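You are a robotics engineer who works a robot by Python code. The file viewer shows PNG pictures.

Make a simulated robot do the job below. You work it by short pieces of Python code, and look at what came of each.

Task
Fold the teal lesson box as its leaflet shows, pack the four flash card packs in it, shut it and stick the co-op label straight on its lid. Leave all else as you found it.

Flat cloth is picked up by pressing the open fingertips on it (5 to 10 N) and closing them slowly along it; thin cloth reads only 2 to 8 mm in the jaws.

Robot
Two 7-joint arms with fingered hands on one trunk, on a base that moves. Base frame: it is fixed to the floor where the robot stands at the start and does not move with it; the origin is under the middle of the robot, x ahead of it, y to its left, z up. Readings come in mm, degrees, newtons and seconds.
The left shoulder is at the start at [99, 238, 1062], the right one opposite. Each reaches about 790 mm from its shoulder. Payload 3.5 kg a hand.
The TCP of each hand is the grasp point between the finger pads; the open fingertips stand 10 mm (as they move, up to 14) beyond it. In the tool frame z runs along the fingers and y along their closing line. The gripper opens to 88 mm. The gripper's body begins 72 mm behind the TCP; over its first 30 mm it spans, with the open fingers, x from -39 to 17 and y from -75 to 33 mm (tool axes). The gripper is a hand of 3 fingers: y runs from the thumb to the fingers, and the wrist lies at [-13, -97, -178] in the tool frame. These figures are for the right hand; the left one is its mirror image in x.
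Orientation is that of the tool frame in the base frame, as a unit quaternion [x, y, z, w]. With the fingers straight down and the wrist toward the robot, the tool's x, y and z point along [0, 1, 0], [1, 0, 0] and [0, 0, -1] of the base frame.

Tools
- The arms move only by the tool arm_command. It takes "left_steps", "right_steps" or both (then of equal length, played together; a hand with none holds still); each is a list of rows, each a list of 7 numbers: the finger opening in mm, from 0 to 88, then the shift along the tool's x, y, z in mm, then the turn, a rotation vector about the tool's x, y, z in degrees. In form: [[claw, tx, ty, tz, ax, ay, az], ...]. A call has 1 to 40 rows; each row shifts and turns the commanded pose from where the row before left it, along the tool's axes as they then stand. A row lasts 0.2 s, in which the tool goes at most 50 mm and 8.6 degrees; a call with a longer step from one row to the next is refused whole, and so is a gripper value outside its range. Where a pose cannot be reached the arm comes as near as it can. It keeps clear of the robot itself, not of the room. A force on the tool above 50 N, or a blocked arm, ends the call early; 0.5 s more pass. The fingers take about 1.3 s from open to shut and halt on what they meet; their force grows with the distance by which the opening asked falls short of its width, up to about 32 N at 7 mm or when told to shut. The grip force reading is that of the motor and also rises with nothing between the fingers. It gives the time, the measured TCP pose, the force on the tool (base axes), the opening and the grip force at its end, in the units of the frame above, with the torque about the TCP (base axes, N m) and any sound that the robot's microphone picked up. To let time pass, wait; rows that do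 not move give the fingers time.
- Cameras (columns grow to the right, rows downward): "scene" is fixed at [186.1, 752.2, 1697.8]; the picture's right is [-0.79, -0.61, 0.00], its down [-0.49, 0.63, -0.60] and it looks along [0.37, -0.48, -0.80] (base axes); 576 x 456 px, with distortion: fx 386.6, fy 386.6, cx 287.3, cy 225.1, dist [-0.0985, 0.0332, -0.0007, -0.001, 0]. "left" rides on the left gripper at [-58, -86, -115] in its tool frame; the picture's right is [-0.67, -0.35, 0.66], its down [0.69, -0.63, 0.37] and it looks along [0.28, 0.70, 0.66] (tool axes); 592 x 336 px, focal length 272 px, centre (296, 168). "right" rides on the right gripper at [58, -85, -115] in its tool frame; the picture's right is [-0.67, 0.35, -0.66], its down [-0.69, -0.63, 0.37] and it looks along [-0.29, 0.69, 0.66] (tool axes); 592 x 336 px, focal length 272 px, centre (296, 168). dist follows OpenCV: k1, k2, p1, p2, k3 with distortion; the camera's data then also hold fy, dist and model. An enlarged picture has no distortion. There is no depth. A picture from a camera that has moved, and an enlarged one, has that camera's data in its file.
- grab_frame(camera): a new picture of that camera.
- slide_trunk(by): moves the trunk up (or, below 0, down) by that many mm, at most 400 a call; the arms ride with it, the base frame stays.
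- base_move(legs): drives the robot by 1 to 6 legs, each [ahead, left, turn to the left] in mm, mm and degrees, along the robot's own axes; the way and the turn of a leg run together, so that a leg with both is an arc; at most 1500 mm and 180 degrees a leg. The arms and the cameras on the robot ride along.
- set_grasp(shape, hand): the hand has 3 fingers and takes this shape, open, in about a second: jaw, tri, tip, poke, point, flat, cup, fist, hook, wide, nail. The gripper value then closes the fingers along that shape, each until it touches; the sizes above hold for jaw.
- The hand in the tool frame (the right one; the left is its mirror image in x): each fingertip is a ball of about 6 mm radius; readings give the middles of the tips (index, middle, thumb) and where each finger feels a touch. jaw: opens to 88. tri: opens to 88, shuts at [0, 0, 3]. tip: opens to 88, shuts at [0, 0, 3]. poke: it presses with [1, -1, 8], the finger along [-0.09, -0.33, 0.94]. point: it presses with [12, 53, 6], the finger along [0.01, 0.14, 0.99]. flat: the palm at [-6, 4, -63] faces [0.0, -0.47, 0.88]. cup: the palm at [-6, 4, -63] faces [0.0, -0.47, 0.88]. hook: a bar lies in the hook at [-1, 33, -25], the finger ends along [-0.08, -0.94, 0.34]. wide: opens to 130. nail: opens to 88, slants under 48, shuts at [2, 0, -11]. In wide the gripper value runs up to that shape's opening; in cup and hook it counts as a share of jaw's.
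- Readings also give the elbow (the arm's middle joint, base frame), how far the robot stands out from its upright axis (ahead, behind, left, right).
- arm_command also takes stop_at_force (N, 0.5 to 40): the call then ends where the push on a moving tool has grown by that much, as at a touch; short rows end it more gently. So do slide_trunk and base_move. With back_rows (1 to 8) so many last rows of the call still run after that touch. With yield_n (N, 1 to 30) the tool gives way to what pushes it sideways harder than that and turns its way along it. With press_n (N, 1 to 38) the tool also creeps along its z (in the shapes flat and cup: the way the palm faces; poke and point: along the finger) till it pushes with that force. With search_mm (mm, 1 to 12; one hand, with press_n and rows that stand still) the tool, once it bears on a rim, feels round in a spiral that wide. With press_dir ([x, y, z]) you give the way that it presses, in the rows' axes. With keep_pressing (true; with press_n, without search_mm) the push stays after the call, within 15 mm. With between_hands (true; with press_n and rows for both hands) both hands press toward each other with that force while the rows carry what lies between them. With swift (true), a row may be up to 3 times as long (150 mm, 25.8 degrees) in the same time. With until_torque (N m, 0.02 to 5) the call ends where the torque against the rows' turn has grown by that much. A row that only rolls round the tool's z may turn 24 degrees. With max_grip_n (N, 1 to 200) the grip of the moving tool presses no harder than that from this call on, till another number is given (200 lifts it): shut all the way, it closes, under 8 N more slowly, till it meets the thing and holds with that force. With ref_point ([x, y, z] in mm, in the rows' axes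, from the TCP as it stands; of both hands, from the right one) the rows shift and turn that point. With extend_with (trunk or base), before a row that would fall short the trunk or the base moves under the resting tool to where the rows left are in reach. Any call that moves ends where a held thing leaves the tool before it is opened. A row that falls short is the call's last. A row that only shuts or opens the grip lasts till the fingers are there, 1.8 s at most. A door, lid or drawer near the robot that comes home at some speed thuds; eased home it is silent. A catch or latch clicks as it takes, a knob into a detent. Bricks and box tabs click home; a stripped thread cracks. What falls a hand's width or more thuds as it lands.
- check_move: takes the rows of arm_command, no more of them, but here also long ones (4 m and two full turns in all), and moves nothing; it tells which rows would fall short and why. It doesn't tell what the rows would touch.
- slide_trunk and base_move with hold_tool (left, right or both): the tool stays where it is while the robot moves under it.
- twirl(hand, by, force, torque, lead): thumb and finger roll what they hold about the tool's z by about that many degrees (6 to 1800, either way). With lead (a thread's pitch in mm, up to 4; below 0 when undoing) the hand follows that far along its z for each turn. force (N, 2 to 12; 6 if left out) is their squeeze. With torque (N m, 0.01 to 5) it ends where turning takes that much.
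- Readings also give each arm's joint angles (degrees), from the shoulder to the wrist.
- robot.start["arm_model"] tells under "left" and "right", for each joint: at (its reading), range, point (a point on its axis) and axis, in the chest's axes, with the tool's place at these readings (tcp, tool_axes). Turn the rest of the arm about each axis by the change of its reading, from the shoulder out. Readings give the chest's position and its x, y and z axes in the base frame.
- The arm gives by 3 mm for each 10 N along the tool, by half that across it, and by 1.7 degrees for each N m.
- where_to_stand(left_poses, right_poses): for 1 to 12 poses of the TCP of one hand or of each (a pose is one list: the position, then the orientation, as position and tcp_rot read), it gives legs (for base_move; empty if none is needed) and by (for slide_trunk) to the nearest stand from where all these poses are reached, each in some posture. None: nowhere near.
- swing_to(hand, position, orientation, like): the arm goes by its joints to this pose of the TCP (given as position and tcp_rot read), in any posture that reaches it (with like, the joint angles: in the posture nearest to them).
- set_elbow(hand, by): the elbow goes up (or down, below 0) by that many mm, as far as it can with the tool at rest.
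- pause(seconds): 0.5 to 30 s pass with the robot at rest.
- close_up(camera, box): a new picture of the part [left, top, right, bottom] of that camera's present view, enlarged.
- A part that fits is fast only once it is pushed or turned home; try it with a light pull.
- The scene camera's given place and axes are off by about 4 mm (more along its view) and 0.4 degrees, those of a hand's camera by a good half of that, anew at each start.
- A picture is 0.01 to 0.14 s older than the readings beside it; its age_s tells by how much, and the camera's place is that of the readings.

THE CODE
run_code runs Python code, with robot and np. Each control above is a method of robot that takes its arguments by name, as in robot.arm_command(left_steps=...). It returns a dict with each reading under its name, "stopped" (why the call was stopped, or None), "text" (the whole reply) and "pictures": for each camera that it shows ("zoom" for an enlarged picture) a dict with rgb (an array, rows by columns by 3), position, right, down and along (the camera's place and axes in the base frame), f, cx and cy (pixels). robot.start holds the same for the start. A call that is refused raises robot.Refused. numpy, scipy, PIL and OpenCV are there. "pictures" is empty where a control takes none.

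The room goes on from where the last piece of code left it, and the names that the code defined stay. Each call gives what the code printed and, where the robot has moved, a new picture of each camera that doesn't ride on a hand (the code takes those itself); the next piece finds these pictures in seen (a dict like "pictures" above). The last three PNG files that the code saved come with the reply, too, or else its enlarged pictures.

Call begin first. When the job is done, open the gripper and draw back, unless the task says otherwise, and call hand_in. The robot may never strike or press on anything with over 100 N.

Request:
begin()

```text
The code runs in /workdir/runs/start0.
time_s: 0.0
left_position: [460.8, 300.3, 1000.9]
left_tcp_rot: [0.707, 0.708, 0.0, 0.0]
left_force: [-0.1, 0.3, 0.2]
left_moment: [0.0, -0.03, 0.04]
left_gripper_width: 87.6
left_grasp_force: 0.0
left_shape: jaw
left_fingertips: [[-4.3, 48.8, 2.0], [8.3, 50.0, 3.3], [-0.8, -50.3, 1.2]]
left_joint angles: [53.0, 99.6, -16.1, 130.9, 109.1, -91.0, 82.1]
left_elbow: [172.3, 522.3, 1126.7]
right_position: [497.8, -452.9, 1030.6]
right_tcp_rot: [0.707, 0.707, 0.0, 0.0]
right_force: [0.4, 0.4, -0.2]
right_moment: [0.02, -0.01, 0.01]
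right_gripper_width: 87.4
right_grasp_force: 0.1
right_shape: jaw
right_fingertips: [[5.7, 49.4, 2.5], [-8.9, 49.8, 2.5], [-0.4, -50.0, 0.7]]
right_joint angles: [28.6, 87.2, 18.5, 103.4, 114.4, -105.1, 52.7]
right_elbow: [164.2, -535.1, 1059.0]
trunk travel left (down, up): [-150.0, 305.0]
robot x, y, heading: [-2.3, 0.9, 0.2]
stands out: [561.0, 234.0, 593.0, 598.0]
chest position: [45.6, 0.4, 1067.6]
chest axes: [[0.9696, 0.0001, -0.2447], [0.0, 1.0, 0.0003], [0.2447, -0.0003, 0.9696]]
at 0 s; pictures: scene
```

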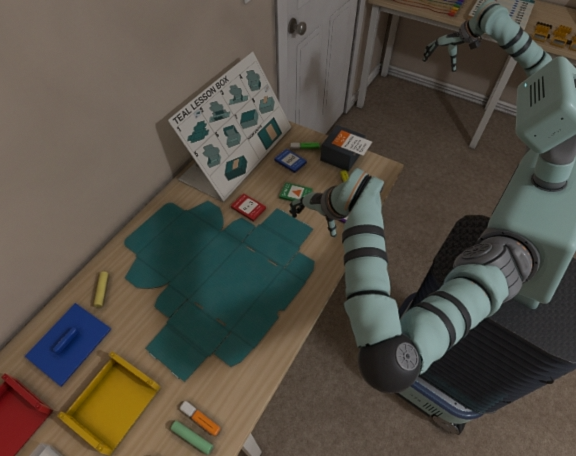

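```python
from PIL import Image
import cv2
def save(p,name,scale=1):
    im=Image.fromarray(np.asarray(p['rgb']).astype(np.uint8))
    if scale!=1: im=im.resize((int(im.width*scale),int(im.height*scale)),Image.LANCZOS)
    im.save(name)
print(robot.start.keys())
print(robot.start['arm_model'])
r=robot.close_up(camera='scene',box=[160,45,300,205]); save(r['pictures']['zoom'],'a.png'); print(r['pictures']['zoom']['rgb'].shape)
r=robot.close_up(camera='scene',box=[110,185,330,395]); save(r['pictures']['zoom'],'b.png')
r=robot.close_up(camera='scene',box=[220,110,400,250]); save(r['pictures']['zoom'],'c.png')
print({k:v for k,v in r['pictures']['zoom'].items() if k!='rgb'})
```

```text
dict_keys(['stopped', 'text', 'time_s', 'left_position', 'left_tcp_rot', 'left_force', 'left_moment', 'left_gripper_width', 'left_grasp_force', 'left_shape', 'left_fingertips', 'left_joint angles', 'left_elbow', 'right_position', 'right_tcp_rot', 'right_force', 'right_moment', 'right_gripper_width', 'right_grasp_force', 'right_shape', 'right_fingertips', 'right_joint angles', 'right_elbow', 'trunk travel left (down, up)', 'robot x, y, heading', 'stands out', 'chest position', 'chest axes', 'pictures', 'arm_model'])
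{'left': {'at': [52.99, 99.64, -16.06, 130.93, 109.11, -91.01, 82.1], 'range': [[-66.0, 170.0], [-23.0, 147.0], [-147.0, 147.0], [2.0, 144.0], [-164.0, 164.0], [-164.0, 164.0], [-172.0, 172.0]], 'point': [[36.5, 173.3, 0.6], [52.4, 238.4, 8.2], [61.8, 326.1, 27.8], [106.8, 524.5, 90.0], [172.9, 468.8, 131.6], [276.5, 314.0, 187.2], [319.4, 314.0, 152.8]], 'axis': [[0.0008, -0.9554, -0.2952], [0.5996, -0.2358, 0.7647], [-0.1043, -0.9705, -0.2175], [0.5966, 0.1139, -0.7944], [-0.5329, 0.7964, -0.286], [-0.9267, -0.1199, -0.3563], [-0.7802, 0.0, 0.6255]], 'slides': [False, False, False, False, False, False, False], 'tcp': [414.2, 301.3, 38.8], 'tool_axes': [[-0.0007, 1.0, -0.0009], [0.9691, 0.0009, 0.2467], [0.2467, -0.0007, -0.9691]]}, 'right': {'at': [28.56, 87.18, 18.52, 103.43, 114.45, -105.11, 52.71], 'range': [[-66.0, 170.0], [-23.0, 147.0], [-147.0, 147.0], [2.0, 144.0], [-164.0, 164.0], [-164.0, 164.0], [-172.0, 172.0]], 'point': [[36.5, -172.7, 0.7], [46.0, -239.3, 3.0], [60.8, -328.5, 2.2], [115.1, -533.3, 21.1], [182.1, -529.7, 89.8], [304.8, -464.8, 225.9], [347.7, -464.9, 191.5]], 'axis': [[-0.001, -0.9552, 0.2958], [-0.8769, -0.1414, -0.4594], [0.1636, -0.9865, -0.0086], [-0.7071, -0.1233, 0.6962], [0.6311, 0.334, 0.7001], [0.8204, -0.5254, 0.2255], [0.7807, -0.0012, -0.625]], 'slides': [False, False, False, False, False, False, False], 'tcp': [442.6, -452.4, 77.5], 'tool_axes': [[0.001, 1.0, -0.0006], [0.9689, -0.0008, 0.2473], [0.2473, -0.0008, -0.9689]]}}
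(454, 576, 3)
{'position': array([ 186.1,  752.2, 1697.8]), 'right': array([-0.7927, -0.6097,  0.    ]), 'down': array([-0.4874,  0.6336, -0.6008]), 'along': array([ 0.3663, -0.4763, -0.7994]), 'f': 1219.0, 'cx': 214.2, 'cy': 371.9, 'age_s': 0.039}
at 0 s; pictures: a.png, b.png, c.png
```

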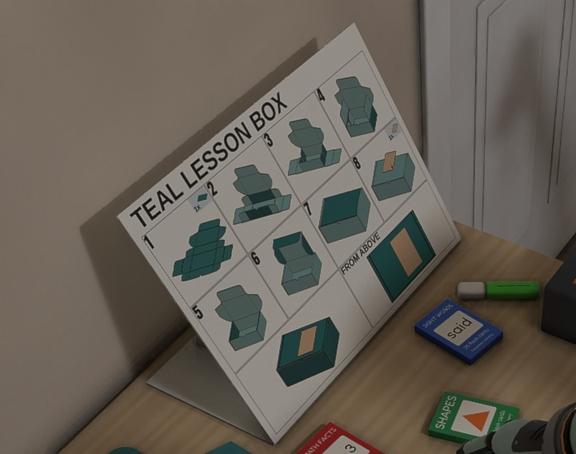

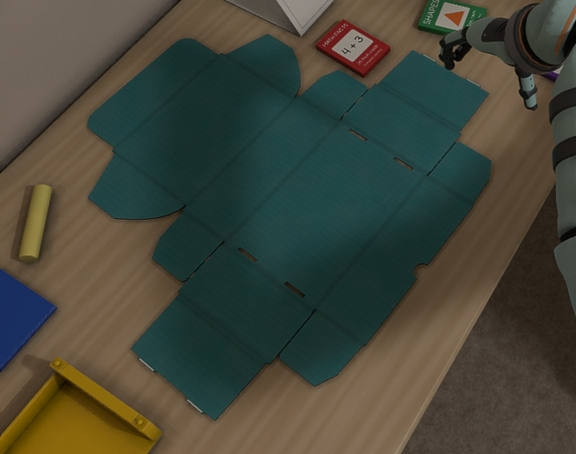

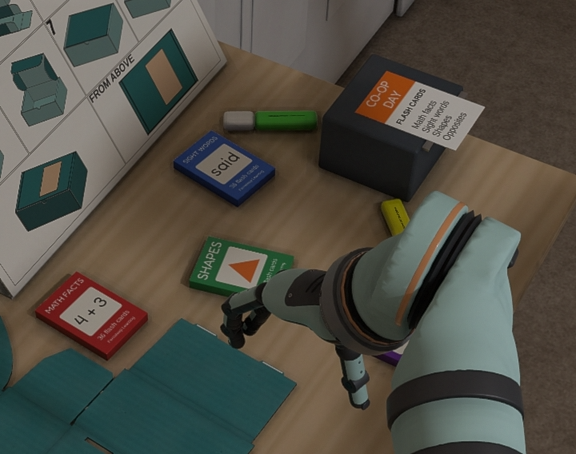

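```python
r=robot.close_up(camera='scene',box=[165,55,295,135]); save(r['pictures']['zoom'],'a.png',2)
l=robot.grab_frame(camera='left'); save(l['pictures']['left'],'b.png',2)
rr=robot.grab_frame(camera='right'); save(rr['pictures']['right'],'c.png',2)
print({k:v for k,v in l['pictures']['left'].items() if k!='rgb'})
print(l['text'])
print({k:v for k,v in robot.start['pictures']['scene'].items() if k!='rgb'})
```

```text
{'position': array([ 375.2,  242.3, 1116.3]), 'right': array([-0.348 , -0.6698, -0.656 ]), 'down': array([-0.631 ,  0.6849, -0.3645]), 'along': array([ 0.6933,  0.287 , -0.6609]), 'f': 271.8, 'cx': 296.0, 'cy': 168.0, 'age_s': 0.023}
taken
{'position': array([ 186.1,  752.2, 1697.8]), 'right': array([-0.7927, -0.6097,  0.    ]), 'down': array([-0.4874,  0.6336, -0.6008]), 'along': array([ 0.3663, -0.4763, -0.7994]), 'f': 386.6, 'cx': 287.3, 'cy': 225.1, 'fy': 386.6, 'dist': array([-0.0985,  0.0332, -0.0007, -0.001 ,  0.    ]), 'model': 'radial', 'age_s': 0.039}
at 0 s; pictures: a.png, b.png, c.png
```

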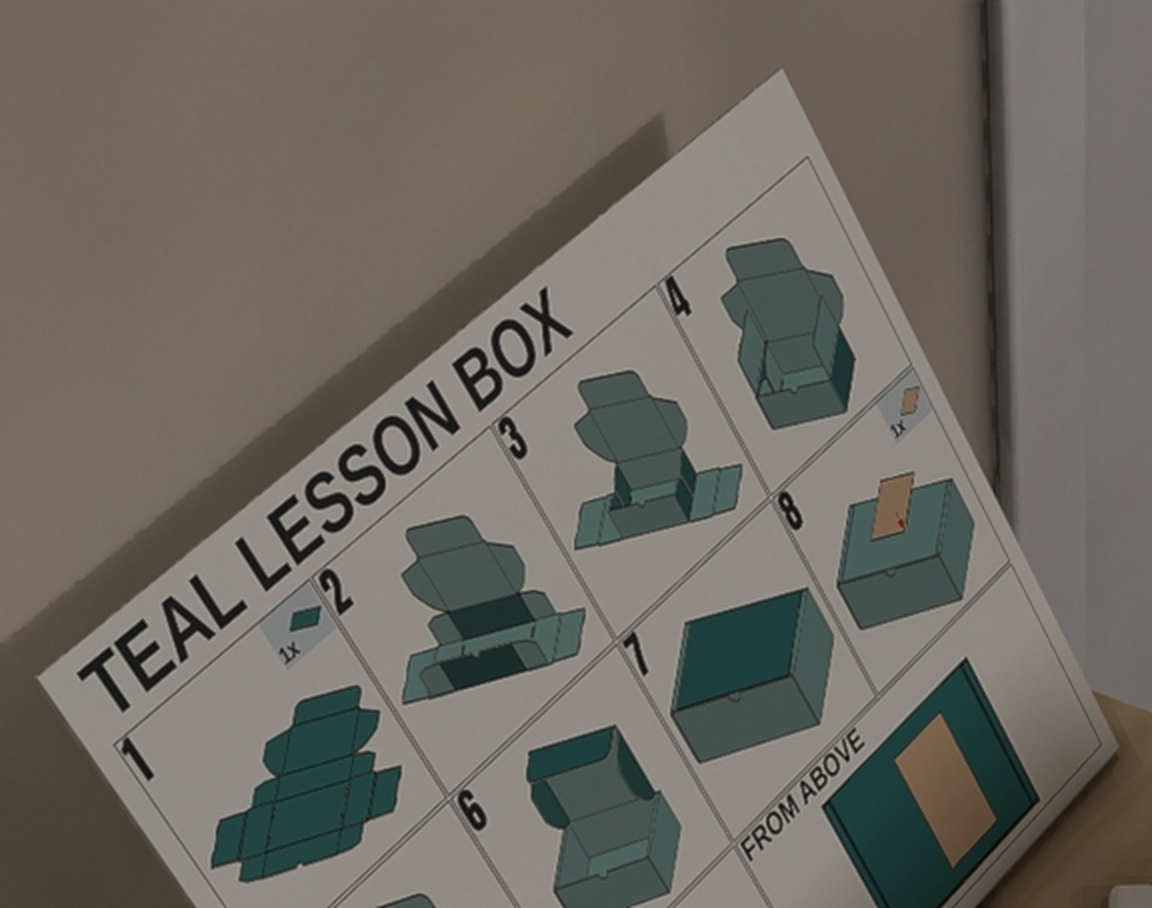

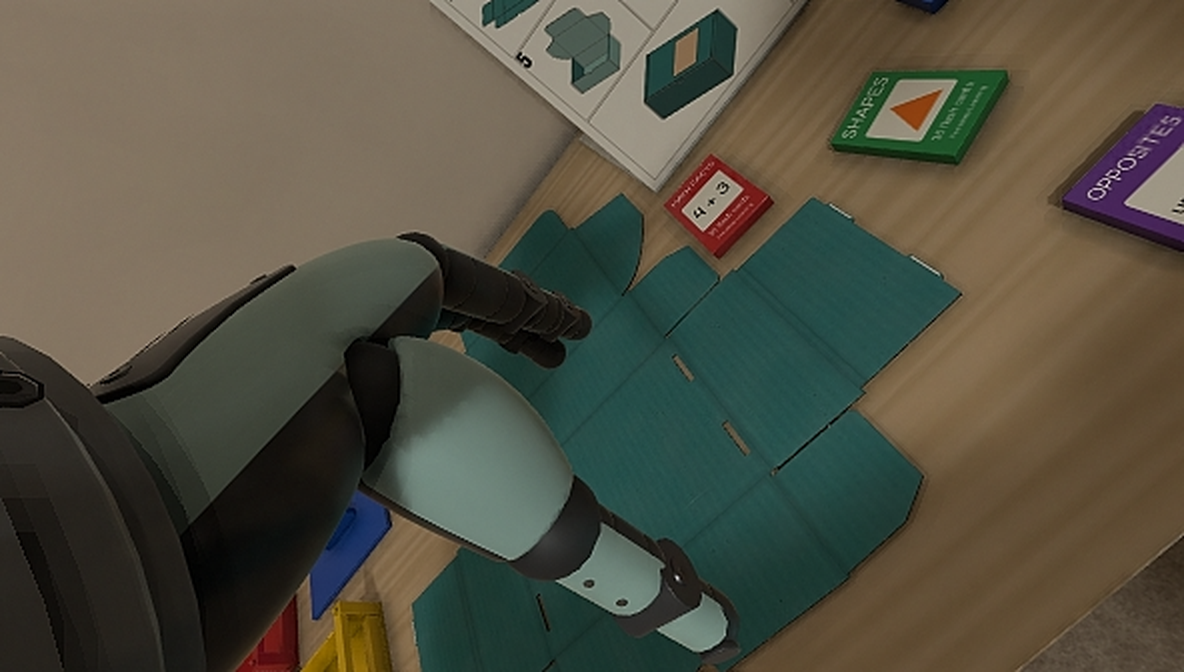

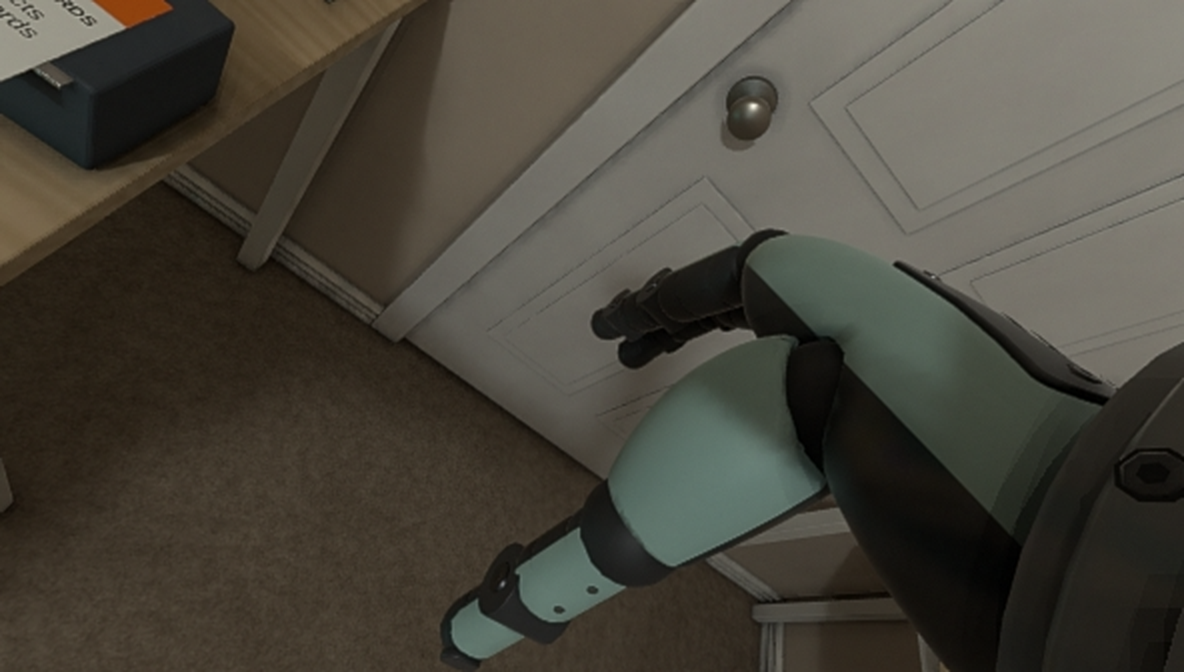

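```python
from scipy.spatial.transform import Rotation as Rot
np.set_printoptions(precision=1,suppress=True,linewidth=160)
def ray(p,u,v):
    if 'dist' in p and p['dist'] is not None:
        K=np.array([[p['f'],0,p['cx']],[0,p.get('fy',p['f']),p['cy']],[0,0,1.]])
        x,y=cv2.undistortPoints(np.array([[[u,v]]],float),K,np.array(p['dist'],float))[0,0]
    else:
        x=(u-p['cx'])/p['f']; y=(v-p['cy'])/p['f']
    d=np.array(p['along'])+x*np.array(p['right'])+y*np.array(p['down'])
    return np.array(p['position'],float),d/np.linalg.norm(d)
def onz(p,u,v,z):
    o,d=ray(p,u,v); return o+d*(z-o[2])/d[2]
def proj(p,P):
    P=np.atleast_2d(np.array(P,float))-np.array(p['position'])
    X=P@np.array(p['right']);Y=P@np.array(p['down']);Z=P@np.array(p['along'])
    x=X/Z;y=Y/Z
    if 'dist' in p and p['dist'] is not None:
        k1,k2,p1,p2,k3=p['dist']; r2=x*x+y*y; k=1+k1*r2+k2*r2**2+k3*r2**3
        x,y=x*k+2*p1*x*y+p2*(r2+2*x*x), y*k+p1*(r2+2*y*y)+2*p2*x*y
    return np.stack([p['f']*x+p['cx'],p.get('fy',p['f'])*y+p['cy']],1)
def tri(obs):
    A=np.zeros((3,3));b=np.zeros(3);R=[]
    for p,u,v in obs:
        o,d=ray(p,u,v);M=np.eye(3)-np.outer(d,d);A+=M;b+=M@o;R.append((o,M))
    X=np.linalg.solve(A,b)
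    return X,[round(float(np.linalg.norm(M@(X-o))),1) for o,M in R]
L0=l['pictures']['left']
Zb=robot.close_up(camera='scene',box=[110,185,330,395])['pictures']['zoom']
prs=[((414,50),(812,198)),((488,91),(962,294)),((492,163),(923,476)),((358,135),(682,368)),((403,163),(735,438)),((268,35),(623,193)),((367,88),(719,279))]
for a,b in prs:
    print(tri([(Zb,*a),(L0,b[0]/2,b[1]/2)]))
```

```text
(array([665.2, 176.8, 782.2]), [3.8, 3.8])
(array([533.4, 173.7, 787.6]), [4.0, 4.0])
(array([469.1, 258.7, 776.1]), [0.1, 0.1])
(array([636.4, 335. , 775.8]), [3.0, 3.0])
(array([559.8, 332.2, 777.2]), [2.5, 2.5])
(array([864.4, 280. , 769.3]), [3.9, 3.9])
(array([678.7, 266.9, 774.3]), [3.8, 3.8])
at 0 s; pictures: 008_zoom.png
```

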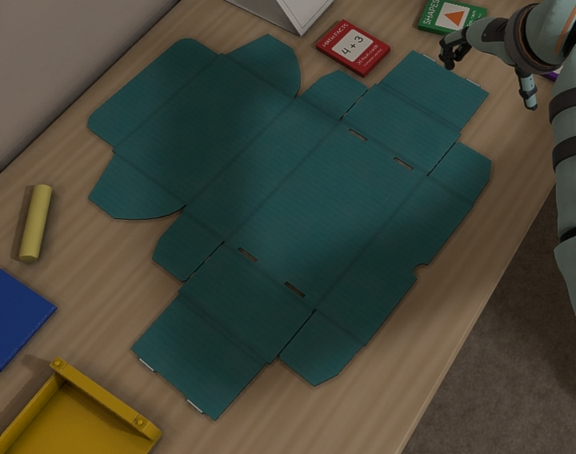

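```python
from PIL import ImageDraw
def ortho(ps,z,xr,yr,res=1.0,grid=50,gain=1.6,name=None):
    # image: up = +x, left = +y
    if isinstance(ps,dict): ps=[ps]
    xs=np.arange(xr[1],xr[0],-res); ys=np.arange(yr[1],yr[0],-res)
    Y,X=np.meshgrid(ys,xs)
    P=np.stack([X.ravel(),Y.ravel(),np.full(X.size,z)],1)
    out=np.zeros(X.shape+(3,),np.uint8)
    for p in ps:
        uv=proj(p,P).astype(np.float32); 
        Z=(P-np.array(p['position']))@np.array(p['along'])
        uv[Z<=0]=-1000
        mu=uv[:,0].reshape(X.shape);mv=uv[:,1].reshape(X.shape)
        rgb=np.asarray(p['rgb']).astype(np.uint8)
        im=cv2.remap(rgb,mu,mv,cv2.INTER_CUBIC)
        ok=(mu>=1)&(mv>=1)&(mu<rgb.shape[1]-2)&(mv<rgb.shape[0]-2)
        out[ok]=im[ok]
    out=np.clip(out.astype(float)*gain,0,255).astype(np.uint8)
    im=Image.fromarray(out); d=ImageDraw.Draw(im,'RGBA')
    if grid:
        for x in np.arange(np.ceil(xr[0]/grid)*grid,xr[1],grid):
            v=(xr[1]-x)/res; d.line([(0,v),(im.width,v)],fill=(255,255,0,60)); d.text((2,v-11),str(int(x)),fill=(255,255,0,255))
        for y in np.arange(np.ceil(yr[0]/grid)*grid,yr[1],grid):
            u=(yr[1]-y)/res; d.line([(u,0),(u,im.height)],fill=(255,255,0,60)); d.text((u+2,2),str(int(y)),fill=(255,255,0,255))
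    if name: im.save(name)
    return im
S0=robot.grab_frame(camera='scene')['pictures']['scene']
tiles=[]
for (a,b) in [(110,190),(210,190),(110,280),(210,280)]:
    tiles.append(robot.close_up(camera='scene',box=[a,b,a+126,b+100])['pictures']['zoom'])
ortho([S0]+tiles,777,(350,1100),(-250,1150),1.0,name='a.png')
ortho([S0]+tiles,777,(420,1020),(120,820),0.6,name='b.png')
# leaflet rectified
Zl=robot.close_up(camera='scene',box=[160,45,300,205])['pictures']['zoom']
lt=[robot.close_up(camera='scene',box=[a,b,a+96,b+76])['pictures']['zoom'] for a,b in [(165,80),(165,130),(210,48),(210,90),(205,130)]]
def rectify(ps,ref,corners,W,H):
    Hm=cv2.getPerspectiveTransform(np.float32([[0,0],[W,0],[W,H],[0,H]]),np.float32(corners))
    U,V=np.meshgrid(np.arange(W),np.arange(H)); q=np.stack([U.ravel(),V.ravel(),np.ones(U.size)],1)@Hm.T; q=q[:,:2]/q[:,2:]
    D=np.array(ref['along'])+((q[:,:1]-ref['cx'])/ref['f'])*np.array(ref['right'])+((q[:,1:]-ref['cy'])/ref['f'])*np.array(ref['down'])
    P=np.array(ref['position'])+D*1000
    out=np.zeros((H,W,3),np.uint8)
    for p in ps:
        uv=proj(p,P).astype(np.float32);mu=uv[:,0].reshape(H,W);mv=uv[:,1].reshape(H,W);rgb=np.asarray(p['rgb']).astype(np.uint8)
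        im=cv2.remap(rgb,mu,mv,cv2.INTER_CUBIC);ok=(mu>=1)&(mv>=1)&(mu<rgb.shape[1]-2)&(mv<rgb.shape[0]-2);out[ok]=im[ok]
    return Image.fromarray(np.clip(out*1.6,0,255).astype(np.uint8))
rectify([Zl]+lt,Zl,[(118,214),(356,23),(461,240),(275,443)],1400,1150).save('c.png')
```

```text
at 0 s; pictures: a.png, b.png, c.png
```

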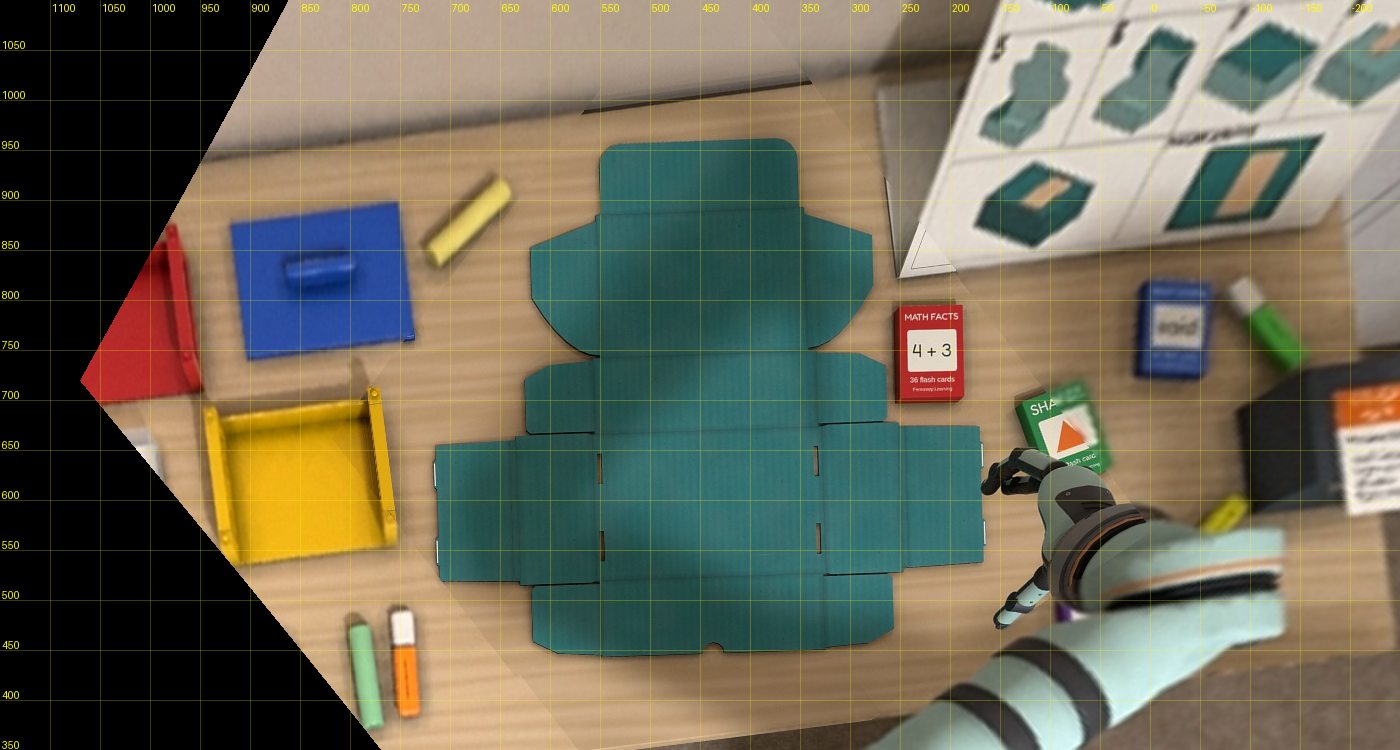

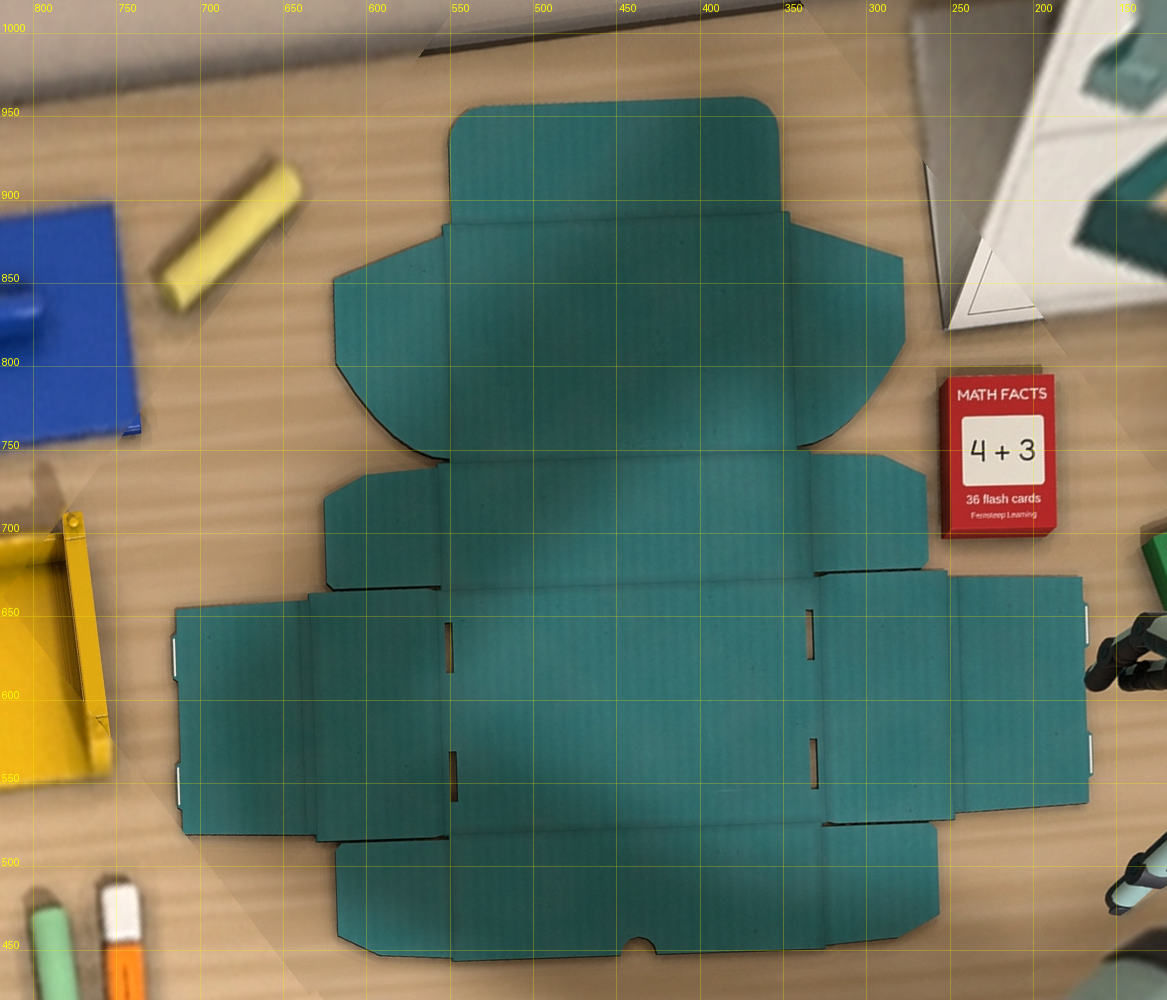

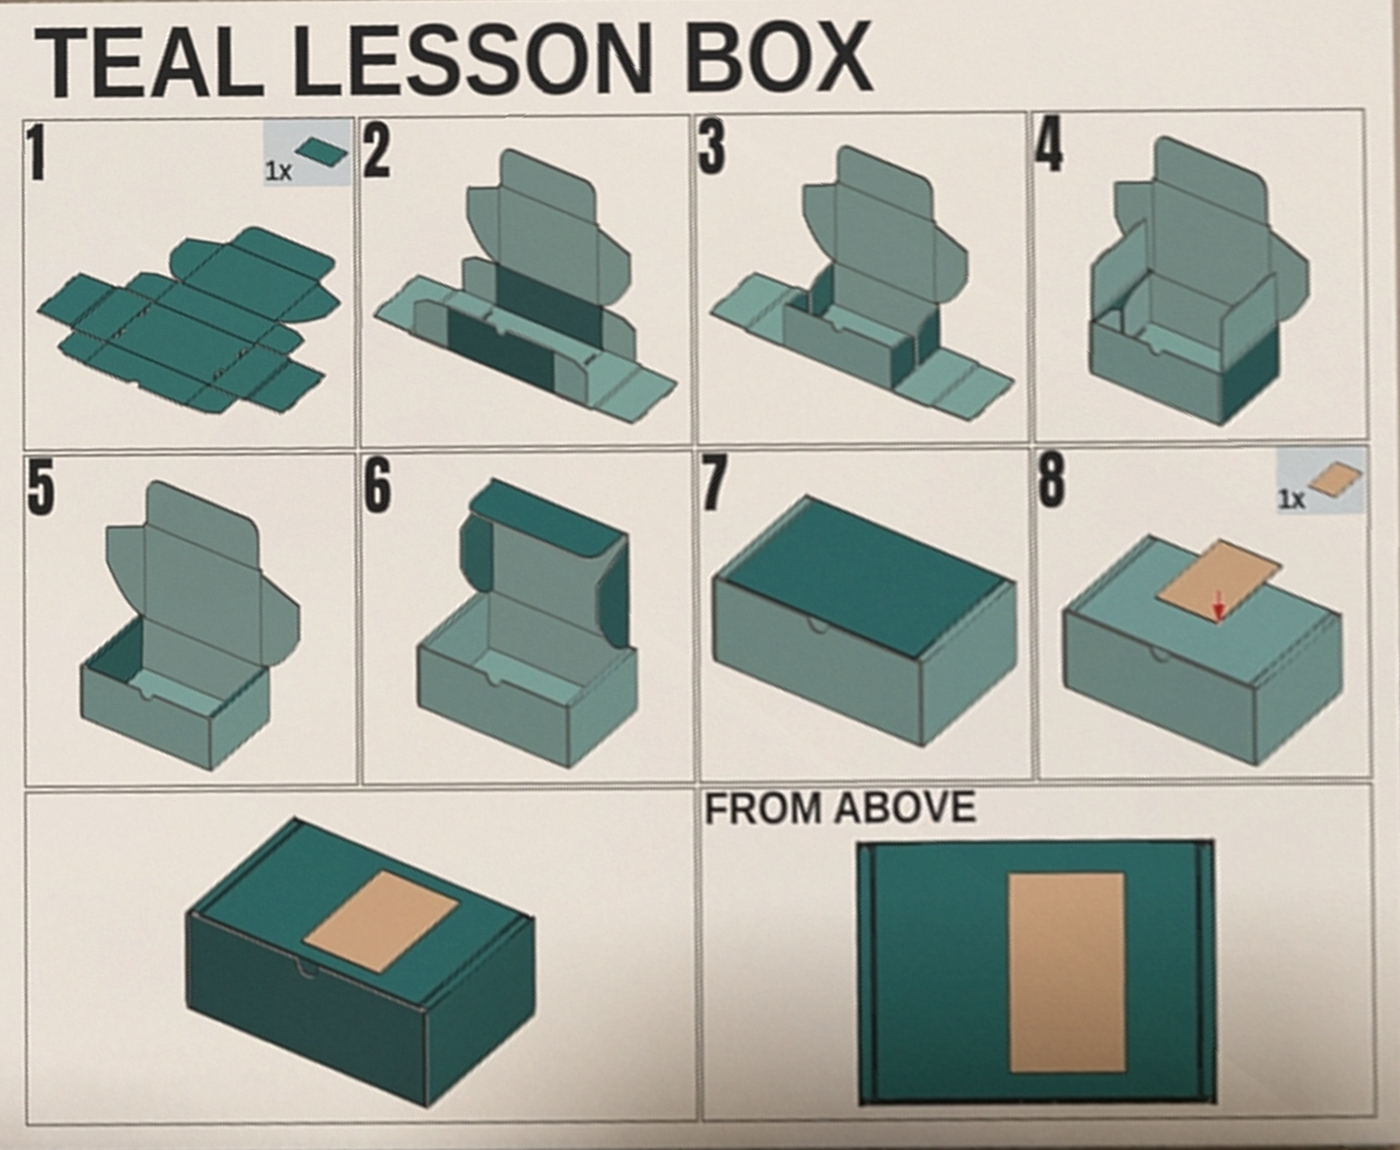

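```python
import time
ST=dict(robot.start)
def upd(r):
    for k,v in r.items():
        if k!='pictures': ST[k]=v
    return r
def pose(h):
    return np.array(ST[h+'_position'],float),Rot.from_quat(ST[h+'_tcp_rot'])
r=upd(robot.pause(seconds=0.5)); print(r['text'])
print(type(r['left_position']),r['left_tcp_rot'])
for z in (0,150,300): print(z,onz(S0,398,385,z),onz(S0,465,425,z),onz(S0,462,216,z),onz(S0,252,450,z))
print('table edge',onz(S0,405,166,775),onz(S0,236,455,775))
r=robot.close_up(camera='scene',box=[330,180,576,456]); save(r['pictures']['zoom'],'a.png',2)
r=robot.close_up(camera='left',box=[300,80,500,260]); save(r['pictures']['zoom'],'b.png',2)
r=robot.close_up(camera='scene',box=[310,115,386,175]); save(r['pictures']['zoom'],'c.png',2)
```

```text
time_s: 0.5
left_position: [460.6, 299.9, 1000.6]
left_tcp_rot: [0.707, 0.707, 0.0, 0.0]
left_force: [0.1, 0.1, -0.2]
left_mean force: [-0.12, 0.19, 0.0]
left_moment: [0.0, 0.01, 0.02]
left_gripper_width: 87.6
left_grasp_force: 0.1
left_shape: jaw
left_fingertips: [[-4.3, 48.8, 2.0], [8.3, 50.0, 3.3], [-0.8, -50.3, 1.2]]
left_joint angles: [53.2, 99.5, -16.2, 131.0, 109.1, -91.3, 82.3]
left_elbow: [170.2, 522.7, 1127.0]
right_position: [497.8, -453.0, 1031.0]
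right_tcp_rot: [0.708, 0.707, 0.0, -0.001]
right_force: [-0.1, -0.2, 0.1]
right_mean force: [0.11, 0.43, 0.0]
right_moment: [-0.04, 0.02, -0.03]
right_gripper_width: 87.4
right_grasp_force: 0.1
right_shape: jaw
right_fingertips: [[5.7, 49.4, 2.5], [-8.9, 49.8, 2.5], [-0.4, -50.0, 0.7]]
right_joint angles: [28.7, 87.3, 18.4, 103.3, 114.6, -105.1, 52.7]
right_elbow: [163.6, -536.5, 1060.1]
trunk travel left (down, up): [-150.0, 305.0]
robot x, y, heading: [-2.3, 0.9, 0.2]
stands out: [562.0, 234.0, 593.0, 598.0]
chest position: [45.6, 0.4, 1067.5]
chest axes: [[0.9696, 0.0001, -0.2448], [0.0, 1.0, 0.0003], [0.2448, -0.0003, 0.9696]]
<class 'list'> [0.707, 0.707, 0.0, 0.0]
0 [ 67.6 129.7   0. ] [-235.5  107.9    0. ] [ 212.2 -919.1    0. ] [402.  696.9   0. ]
150 [ 78.  184.7 150. ] [-198.2  164.8  150. ] [ 209.9 -771.5  150. ] [382.9 701.8 150. ]
300 [ 88.5 239.7 300. ] [-161.   221.7  300. ] [ 207.6 -623.8  300. ] [363.8 706.7 300. ]
table edge [ 443.9 -243.2  775. ] [323.8 750.4 775. ]
at 1 s; pictures: scene, a.png, b.png, c.png
```

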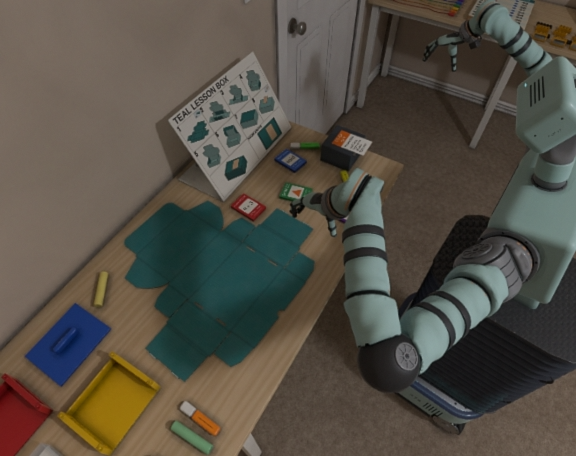

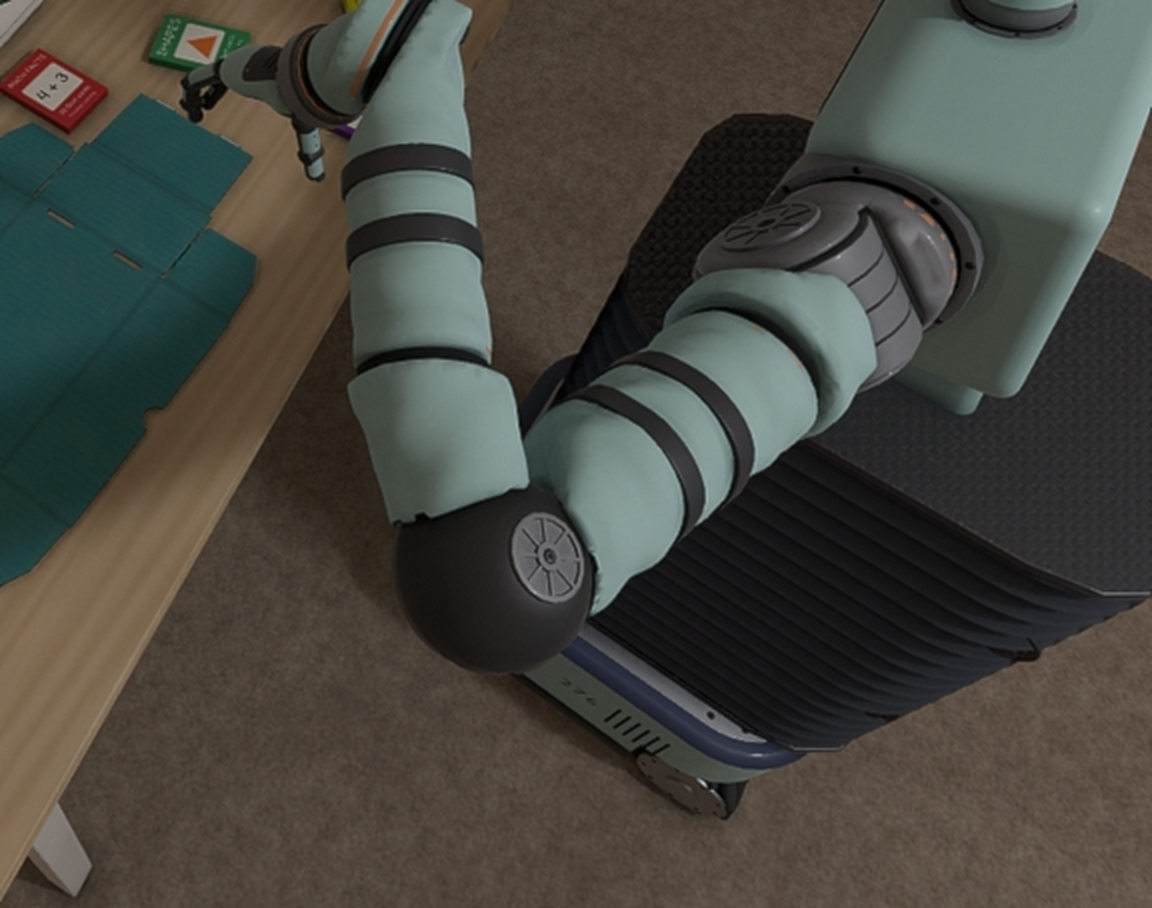

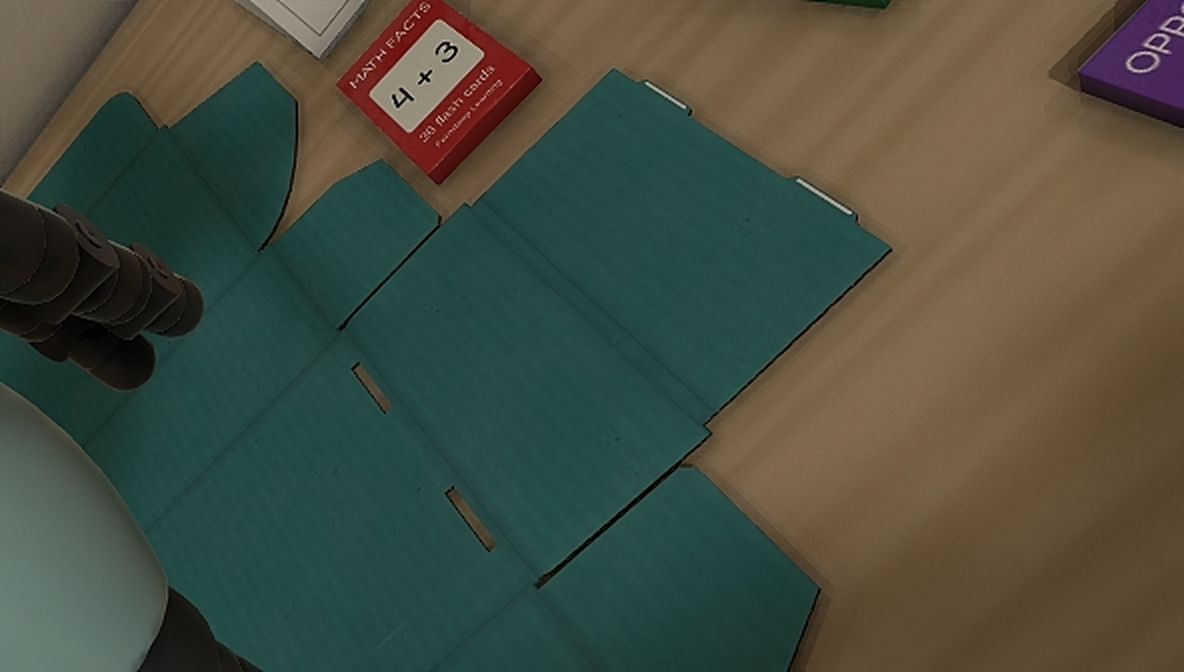

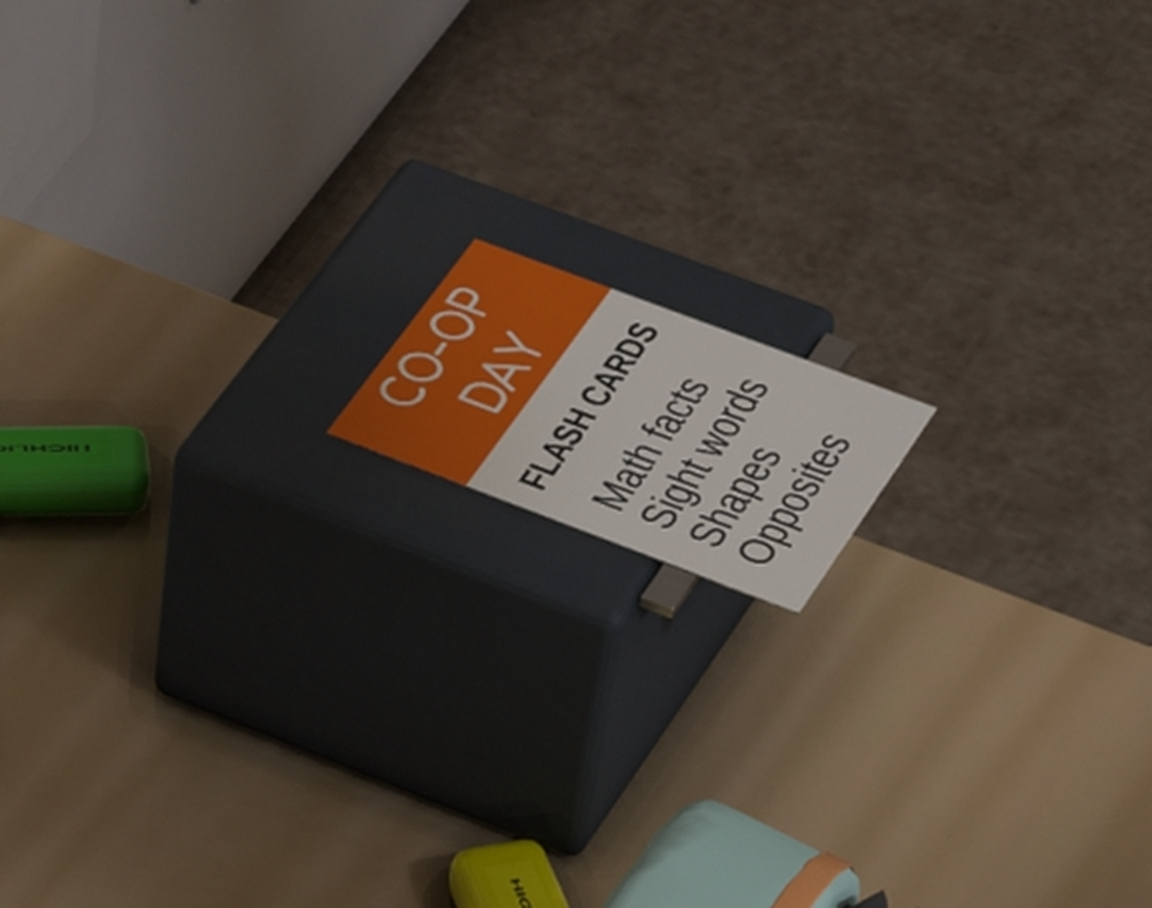

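```python
r=upd(robot.base_move(legs=[[0,440,0],[40,0,0]])); print(r['text'])
L1=robot.grab_frame(camera='left')['pictures']['left']; save(L1,'a.png',2)
R1=robot.grab_frame(camera='right')['pictures']['right']; save(R1,'b.png',2)
```

```text
time_s: 4.2
left_position: [497.9, 738.3, 1001.5]
left_tcp_rot: [0.705, 0.709, -0.001, -0.001]
left_force: [-0.7, -0.5, -0.1]
left_moment: [0.02, -0.03, 0.02]
left_gripper_width: 87.6
left_grasp_force: 0.0
left_shape: jaw
left_fingertips: [[-4.3, 48.8, 2.0], [8.3, 50.0, 3.3], [-0.8, -50.3, 1.2]]
left_joint angles: [53.0, 99.8, -16.0, 131.0, 109.3, -91.0, 82.1]
left_elbow: [208.2, 961.2, 1126.7]
right_position: [538.4, -15.9, 1030.4]
right_tcp_rot: [0.706, 0.708, -0.001, 0.0]
right_force: [-1.0, 0.3, -0.5]
right_moment: [0.03, 0.0, -0.01]
right_gripper_width: 87.5
right_grasp_force: 0.1
right_shape: jaw
right_fingertips: [[5.7, 49.4, 2.5], [-8.9, 49.8, 2.5], [-0.4, -50.0, 0.7]]
right_joint angles: [28.4, 87.3, 18.7, 103.4, 114.6, -105.1, 52.7]
right_elbow: [203.8, -98.3, 1058.3]
trunk travel left (down, up): [-150.0, 305.0]
robot x, y, heading: [39.9, 436.1, 0.2]
stands out: [562.0, 261.0, 593.0, 598.0]
chest position: [86.0, 435.1, 1067.2]
chest axes: [[0.9694, 0.0043, -0.2454], [-0.0044, 1.0, 0.0002], [0.2454, 0.0009, 0.9694]]
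at 4 s; pictures: scene, a.png, b.png
```

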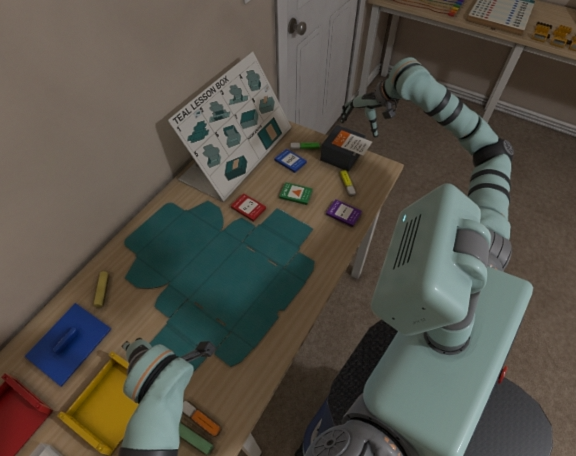

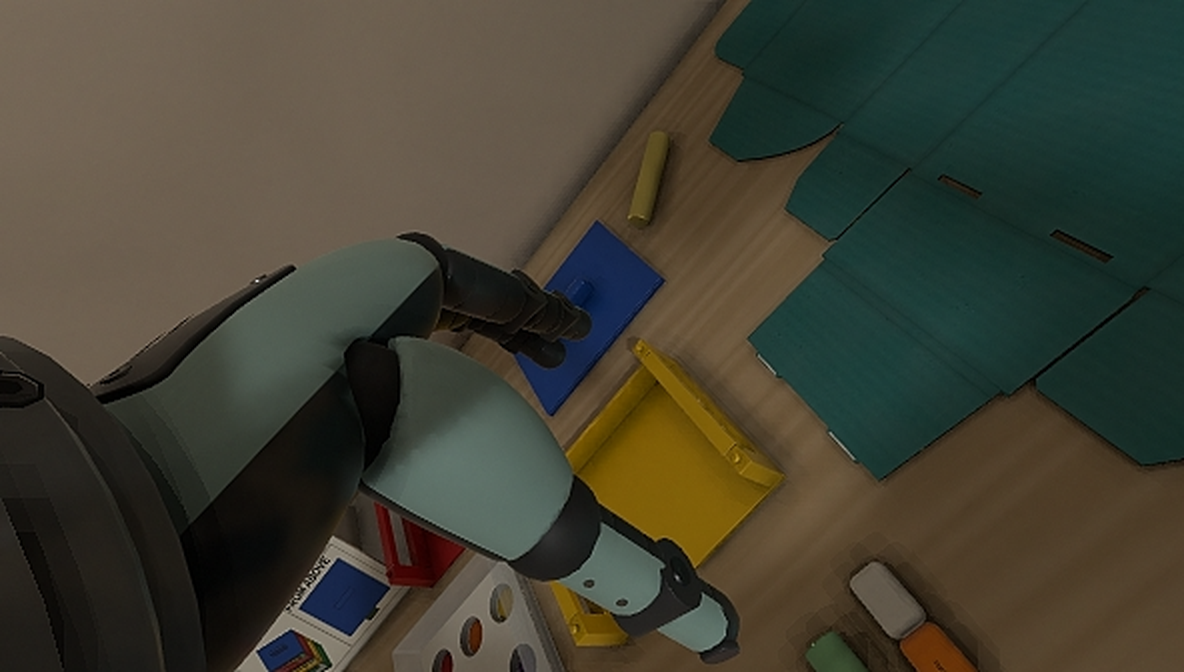

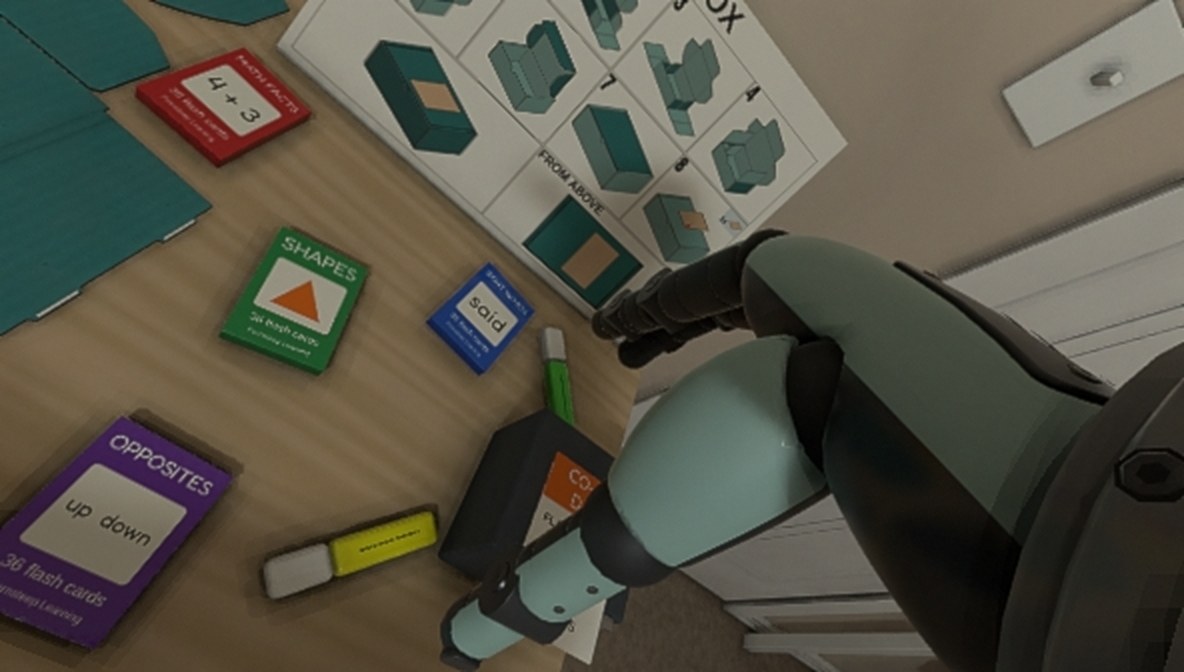

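```python
from scipy.spatial.transform import Slerp
R0=Rot.from_matrix(np.array([[0,1,0],[1,0,0],[0,0,-1.]]).T)
def ori(yaw=0,pitch=0,roll=0):
    # yaw: hand's +y heading; pitch>0: fingers tilt toward hand's +y; roll about heading axis
    return Rot.from_euler('z',yaw,degrees=True)*Rot.from_euler('x',roll,degrees=True)*Rot.from_euler('y',-pitch,degrees=True)*R0
CLAW={'left':88.,'right':88.}
def _seg_n(p0,Ra,p1,Rb,v,w):
    return max(1,int(np.ceil(max(np.linalg.norm(p1-p0)/v,np.degrees((Ra.inv()*Rb).magnitude())/w)-1e-6)))
def _rows(p0,Ra,p1,Rb,c0,c1,n):
    rows=[];rv=(Ra.inv()*Rb).as_rotvec()/n;d=(p1-p0)/n;R=Ra
    for i in range(n):
        rows.append([float(c0+(c1-c0)*(i+1)/n)]+[float(x) for x in R.inv().apply(d)]+[float(x) for x in np.degrees(rv)])
        R=R*Rot.from_rotvec(rv)
    return rows
def plan(paths,v=30,w=7):
    # paths: {hand:[(p,R,claw),...]} equal lengths; None keeps
    cur={h:(*pose(h),CLAW[h]) for h in paths}; rows={h:[] for h in paths}
    for i in range(len(next(iter(paths.values())))):
        nx={}
        for h in paths:
            wp=list(paths[h][i])+[None]*3
            nx[h]=(cur[h][0] if wp[0] is None else np.array(wp[0],float),cur[h][1] if wp[1] is None else wp[1],cur[h][2] if wp[2] is None else wp[2])
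        n=max(_seg_n(cur[h][0],cur[h][1],nx[h][0],nx[h][1],v,w) for h in paths)
        for h in paths: rows[h]+=_rows(cur[h][0],cur[h][1],nx[h][0],nx[h][1],cur[h][2],nx[h][2],n)
        cur=nx
    return rows,cur
def brief(hs=('left','right')):
    for h in hs:
        p,R=pose(h)
        print(h,p,'y',np.round(R.apply([0,1,0]),2).tolist(),'z',np.round(R.apply([0,0,1]),2).tolist(),'F',ST[h+'_force'],'w',ST[h+'_gripper_width'],'g',ST[h+'_grasp_force'],'J',np.round(ST[h+'_joint angles']).astype(int).tolist(),'E',np.round(ST[h+'_elbow']).astype(int).tolist())
KNOWN=('time_s','position','tcp_rot','force','moment','gripper_width','_shape','fingertips','joint angles','elbow','trunk travel','robot x','stands out','chest ')
def extra(r):
    for ln in r['text'].split('\n'):
        k=ln.split(':')[0]
        if not (':' in ln and any(s in k for s in KNOWN) and len(k)<32): print('  >>',ln)
def go(paths,v=30,w=7,quiet=False,hold=0,**kw):
    rows,cur=plan(paths,v,w)
    for h in rows: rows[h]+=[[cur[h][2],0,0,0,0,0,0]]*hold
    n=len(next(iter(rows.values())))
    for i in range(0,n,40):
        r=upd(robot.arm_command(**{h+'_steps':rows[h][i:i+40] for h in rows},**kw))
        for h in rows: CLAW[h]=rows[h][i:i+40][-1][0]
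        extra(r)
        if r['stopped']: print('STOPPED',r['stopped']); break
    if not quiet: brief(tuple(paths))
    if not r['stopped']:
        for h in paths:
            e=np.linalg.norm(pose(h)[0]-cur[h][0]); a=np.degrees((pose(h)[1].inv()*cur[h][1]).magnitude())
            if e>2.5 or a>2: print('  OFF',h,pose(h)[0]-cur[h][0],round(a,1))
    return r
def mv(h,p=None,R=None,c=None,**kw): return go({h:[(p,R,c)]},**kw)
def rel(h,d,**kw): return mv(h,pose(h)[0]+np.array(d,float),**kw)
def chk(paths,v=45,w=8):
    rows,cur=plan(paths,v,w)
    if len(next(iter(rows.values())))>40: rows,cur=plan(paths,300,40)
    t=robot.check_move(**{h+'_steps':rows[h] for h in rows})['text']; return t
def cam(c): return robot.grab_frame(camera=c)['pictures'][c]
def zoom(c,box): return robot.close_up(camera=c,box=[int(round(b)) for b in box])['pictures']['zoom']
def show(p,name,scale=2,gain=1.6):
    im=Image.fromarray(np.clip(np.asarray(p['rgb'])*float(gain),0,255).astype(np.uint8)); im=im.resize((int(im.width*scale),int(im.height*scale)),Image.LANCZOS); im.save(name)
def shape(h,s):
    r=upd(robot.set_grasp(shape=s,hand=h)); CLAW[h]=130. if s=='wide' else 88.; extra(r); print(h,s,ST[h+'_fingertips'],ST[h+'_gripper_width']); return r
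P={'left':[([500,690,880],ori(-10))],'right':[([500,200,880],ori(10))]}
print(chk(P))
go(P)
L2=cam('left');R2=cam('right');show(L2,'a.png');show(R2,'b.png')
```

```text
every row is in reach
left fingertips at the last pose, as now bent (base frame): [[546.0, 678.0, 879.0], [550.0, 691.0, 878.0], [450.0, 700.0, 880.0]]
right fingertips at the last pose, as now bent (base frame): [[546.0, 215.0, 880.0], [549.0, 201.0, 879.0], [449.0, 193.0, 881.0]]
  >> left joints allow a turn about the tool's z of: [120.0, -50.0]
  >> right joints allow a turn about the tool's z of: [50.0, -130.0]
left [498.9 692.  881.1] y [0.99, -0.17, 0.0] z [-0.0, -0.0, -1.0] F [-0.1, -0.3, 0.1] w 87.6 g 0.1 J [44, 84, -26, 136, 84, -85, 80] E [240, 959, 1038]
right [498.7 201.  883.1] y [0.98, 0.17, 0.01] z [0.01, 0.0, -1.0] F [0.9, -0.1, -0.3] w 87.5 g 0.0 J [40, 70, -17, 137, 86, -103, 84] E [262, -65, 974]
  OFF left [-1.1  2.   1.1] 0.2
  OFF right [-1.3  1.   3.1] 0.4
at 7 s; pictures: scene, a.png, b.png
```

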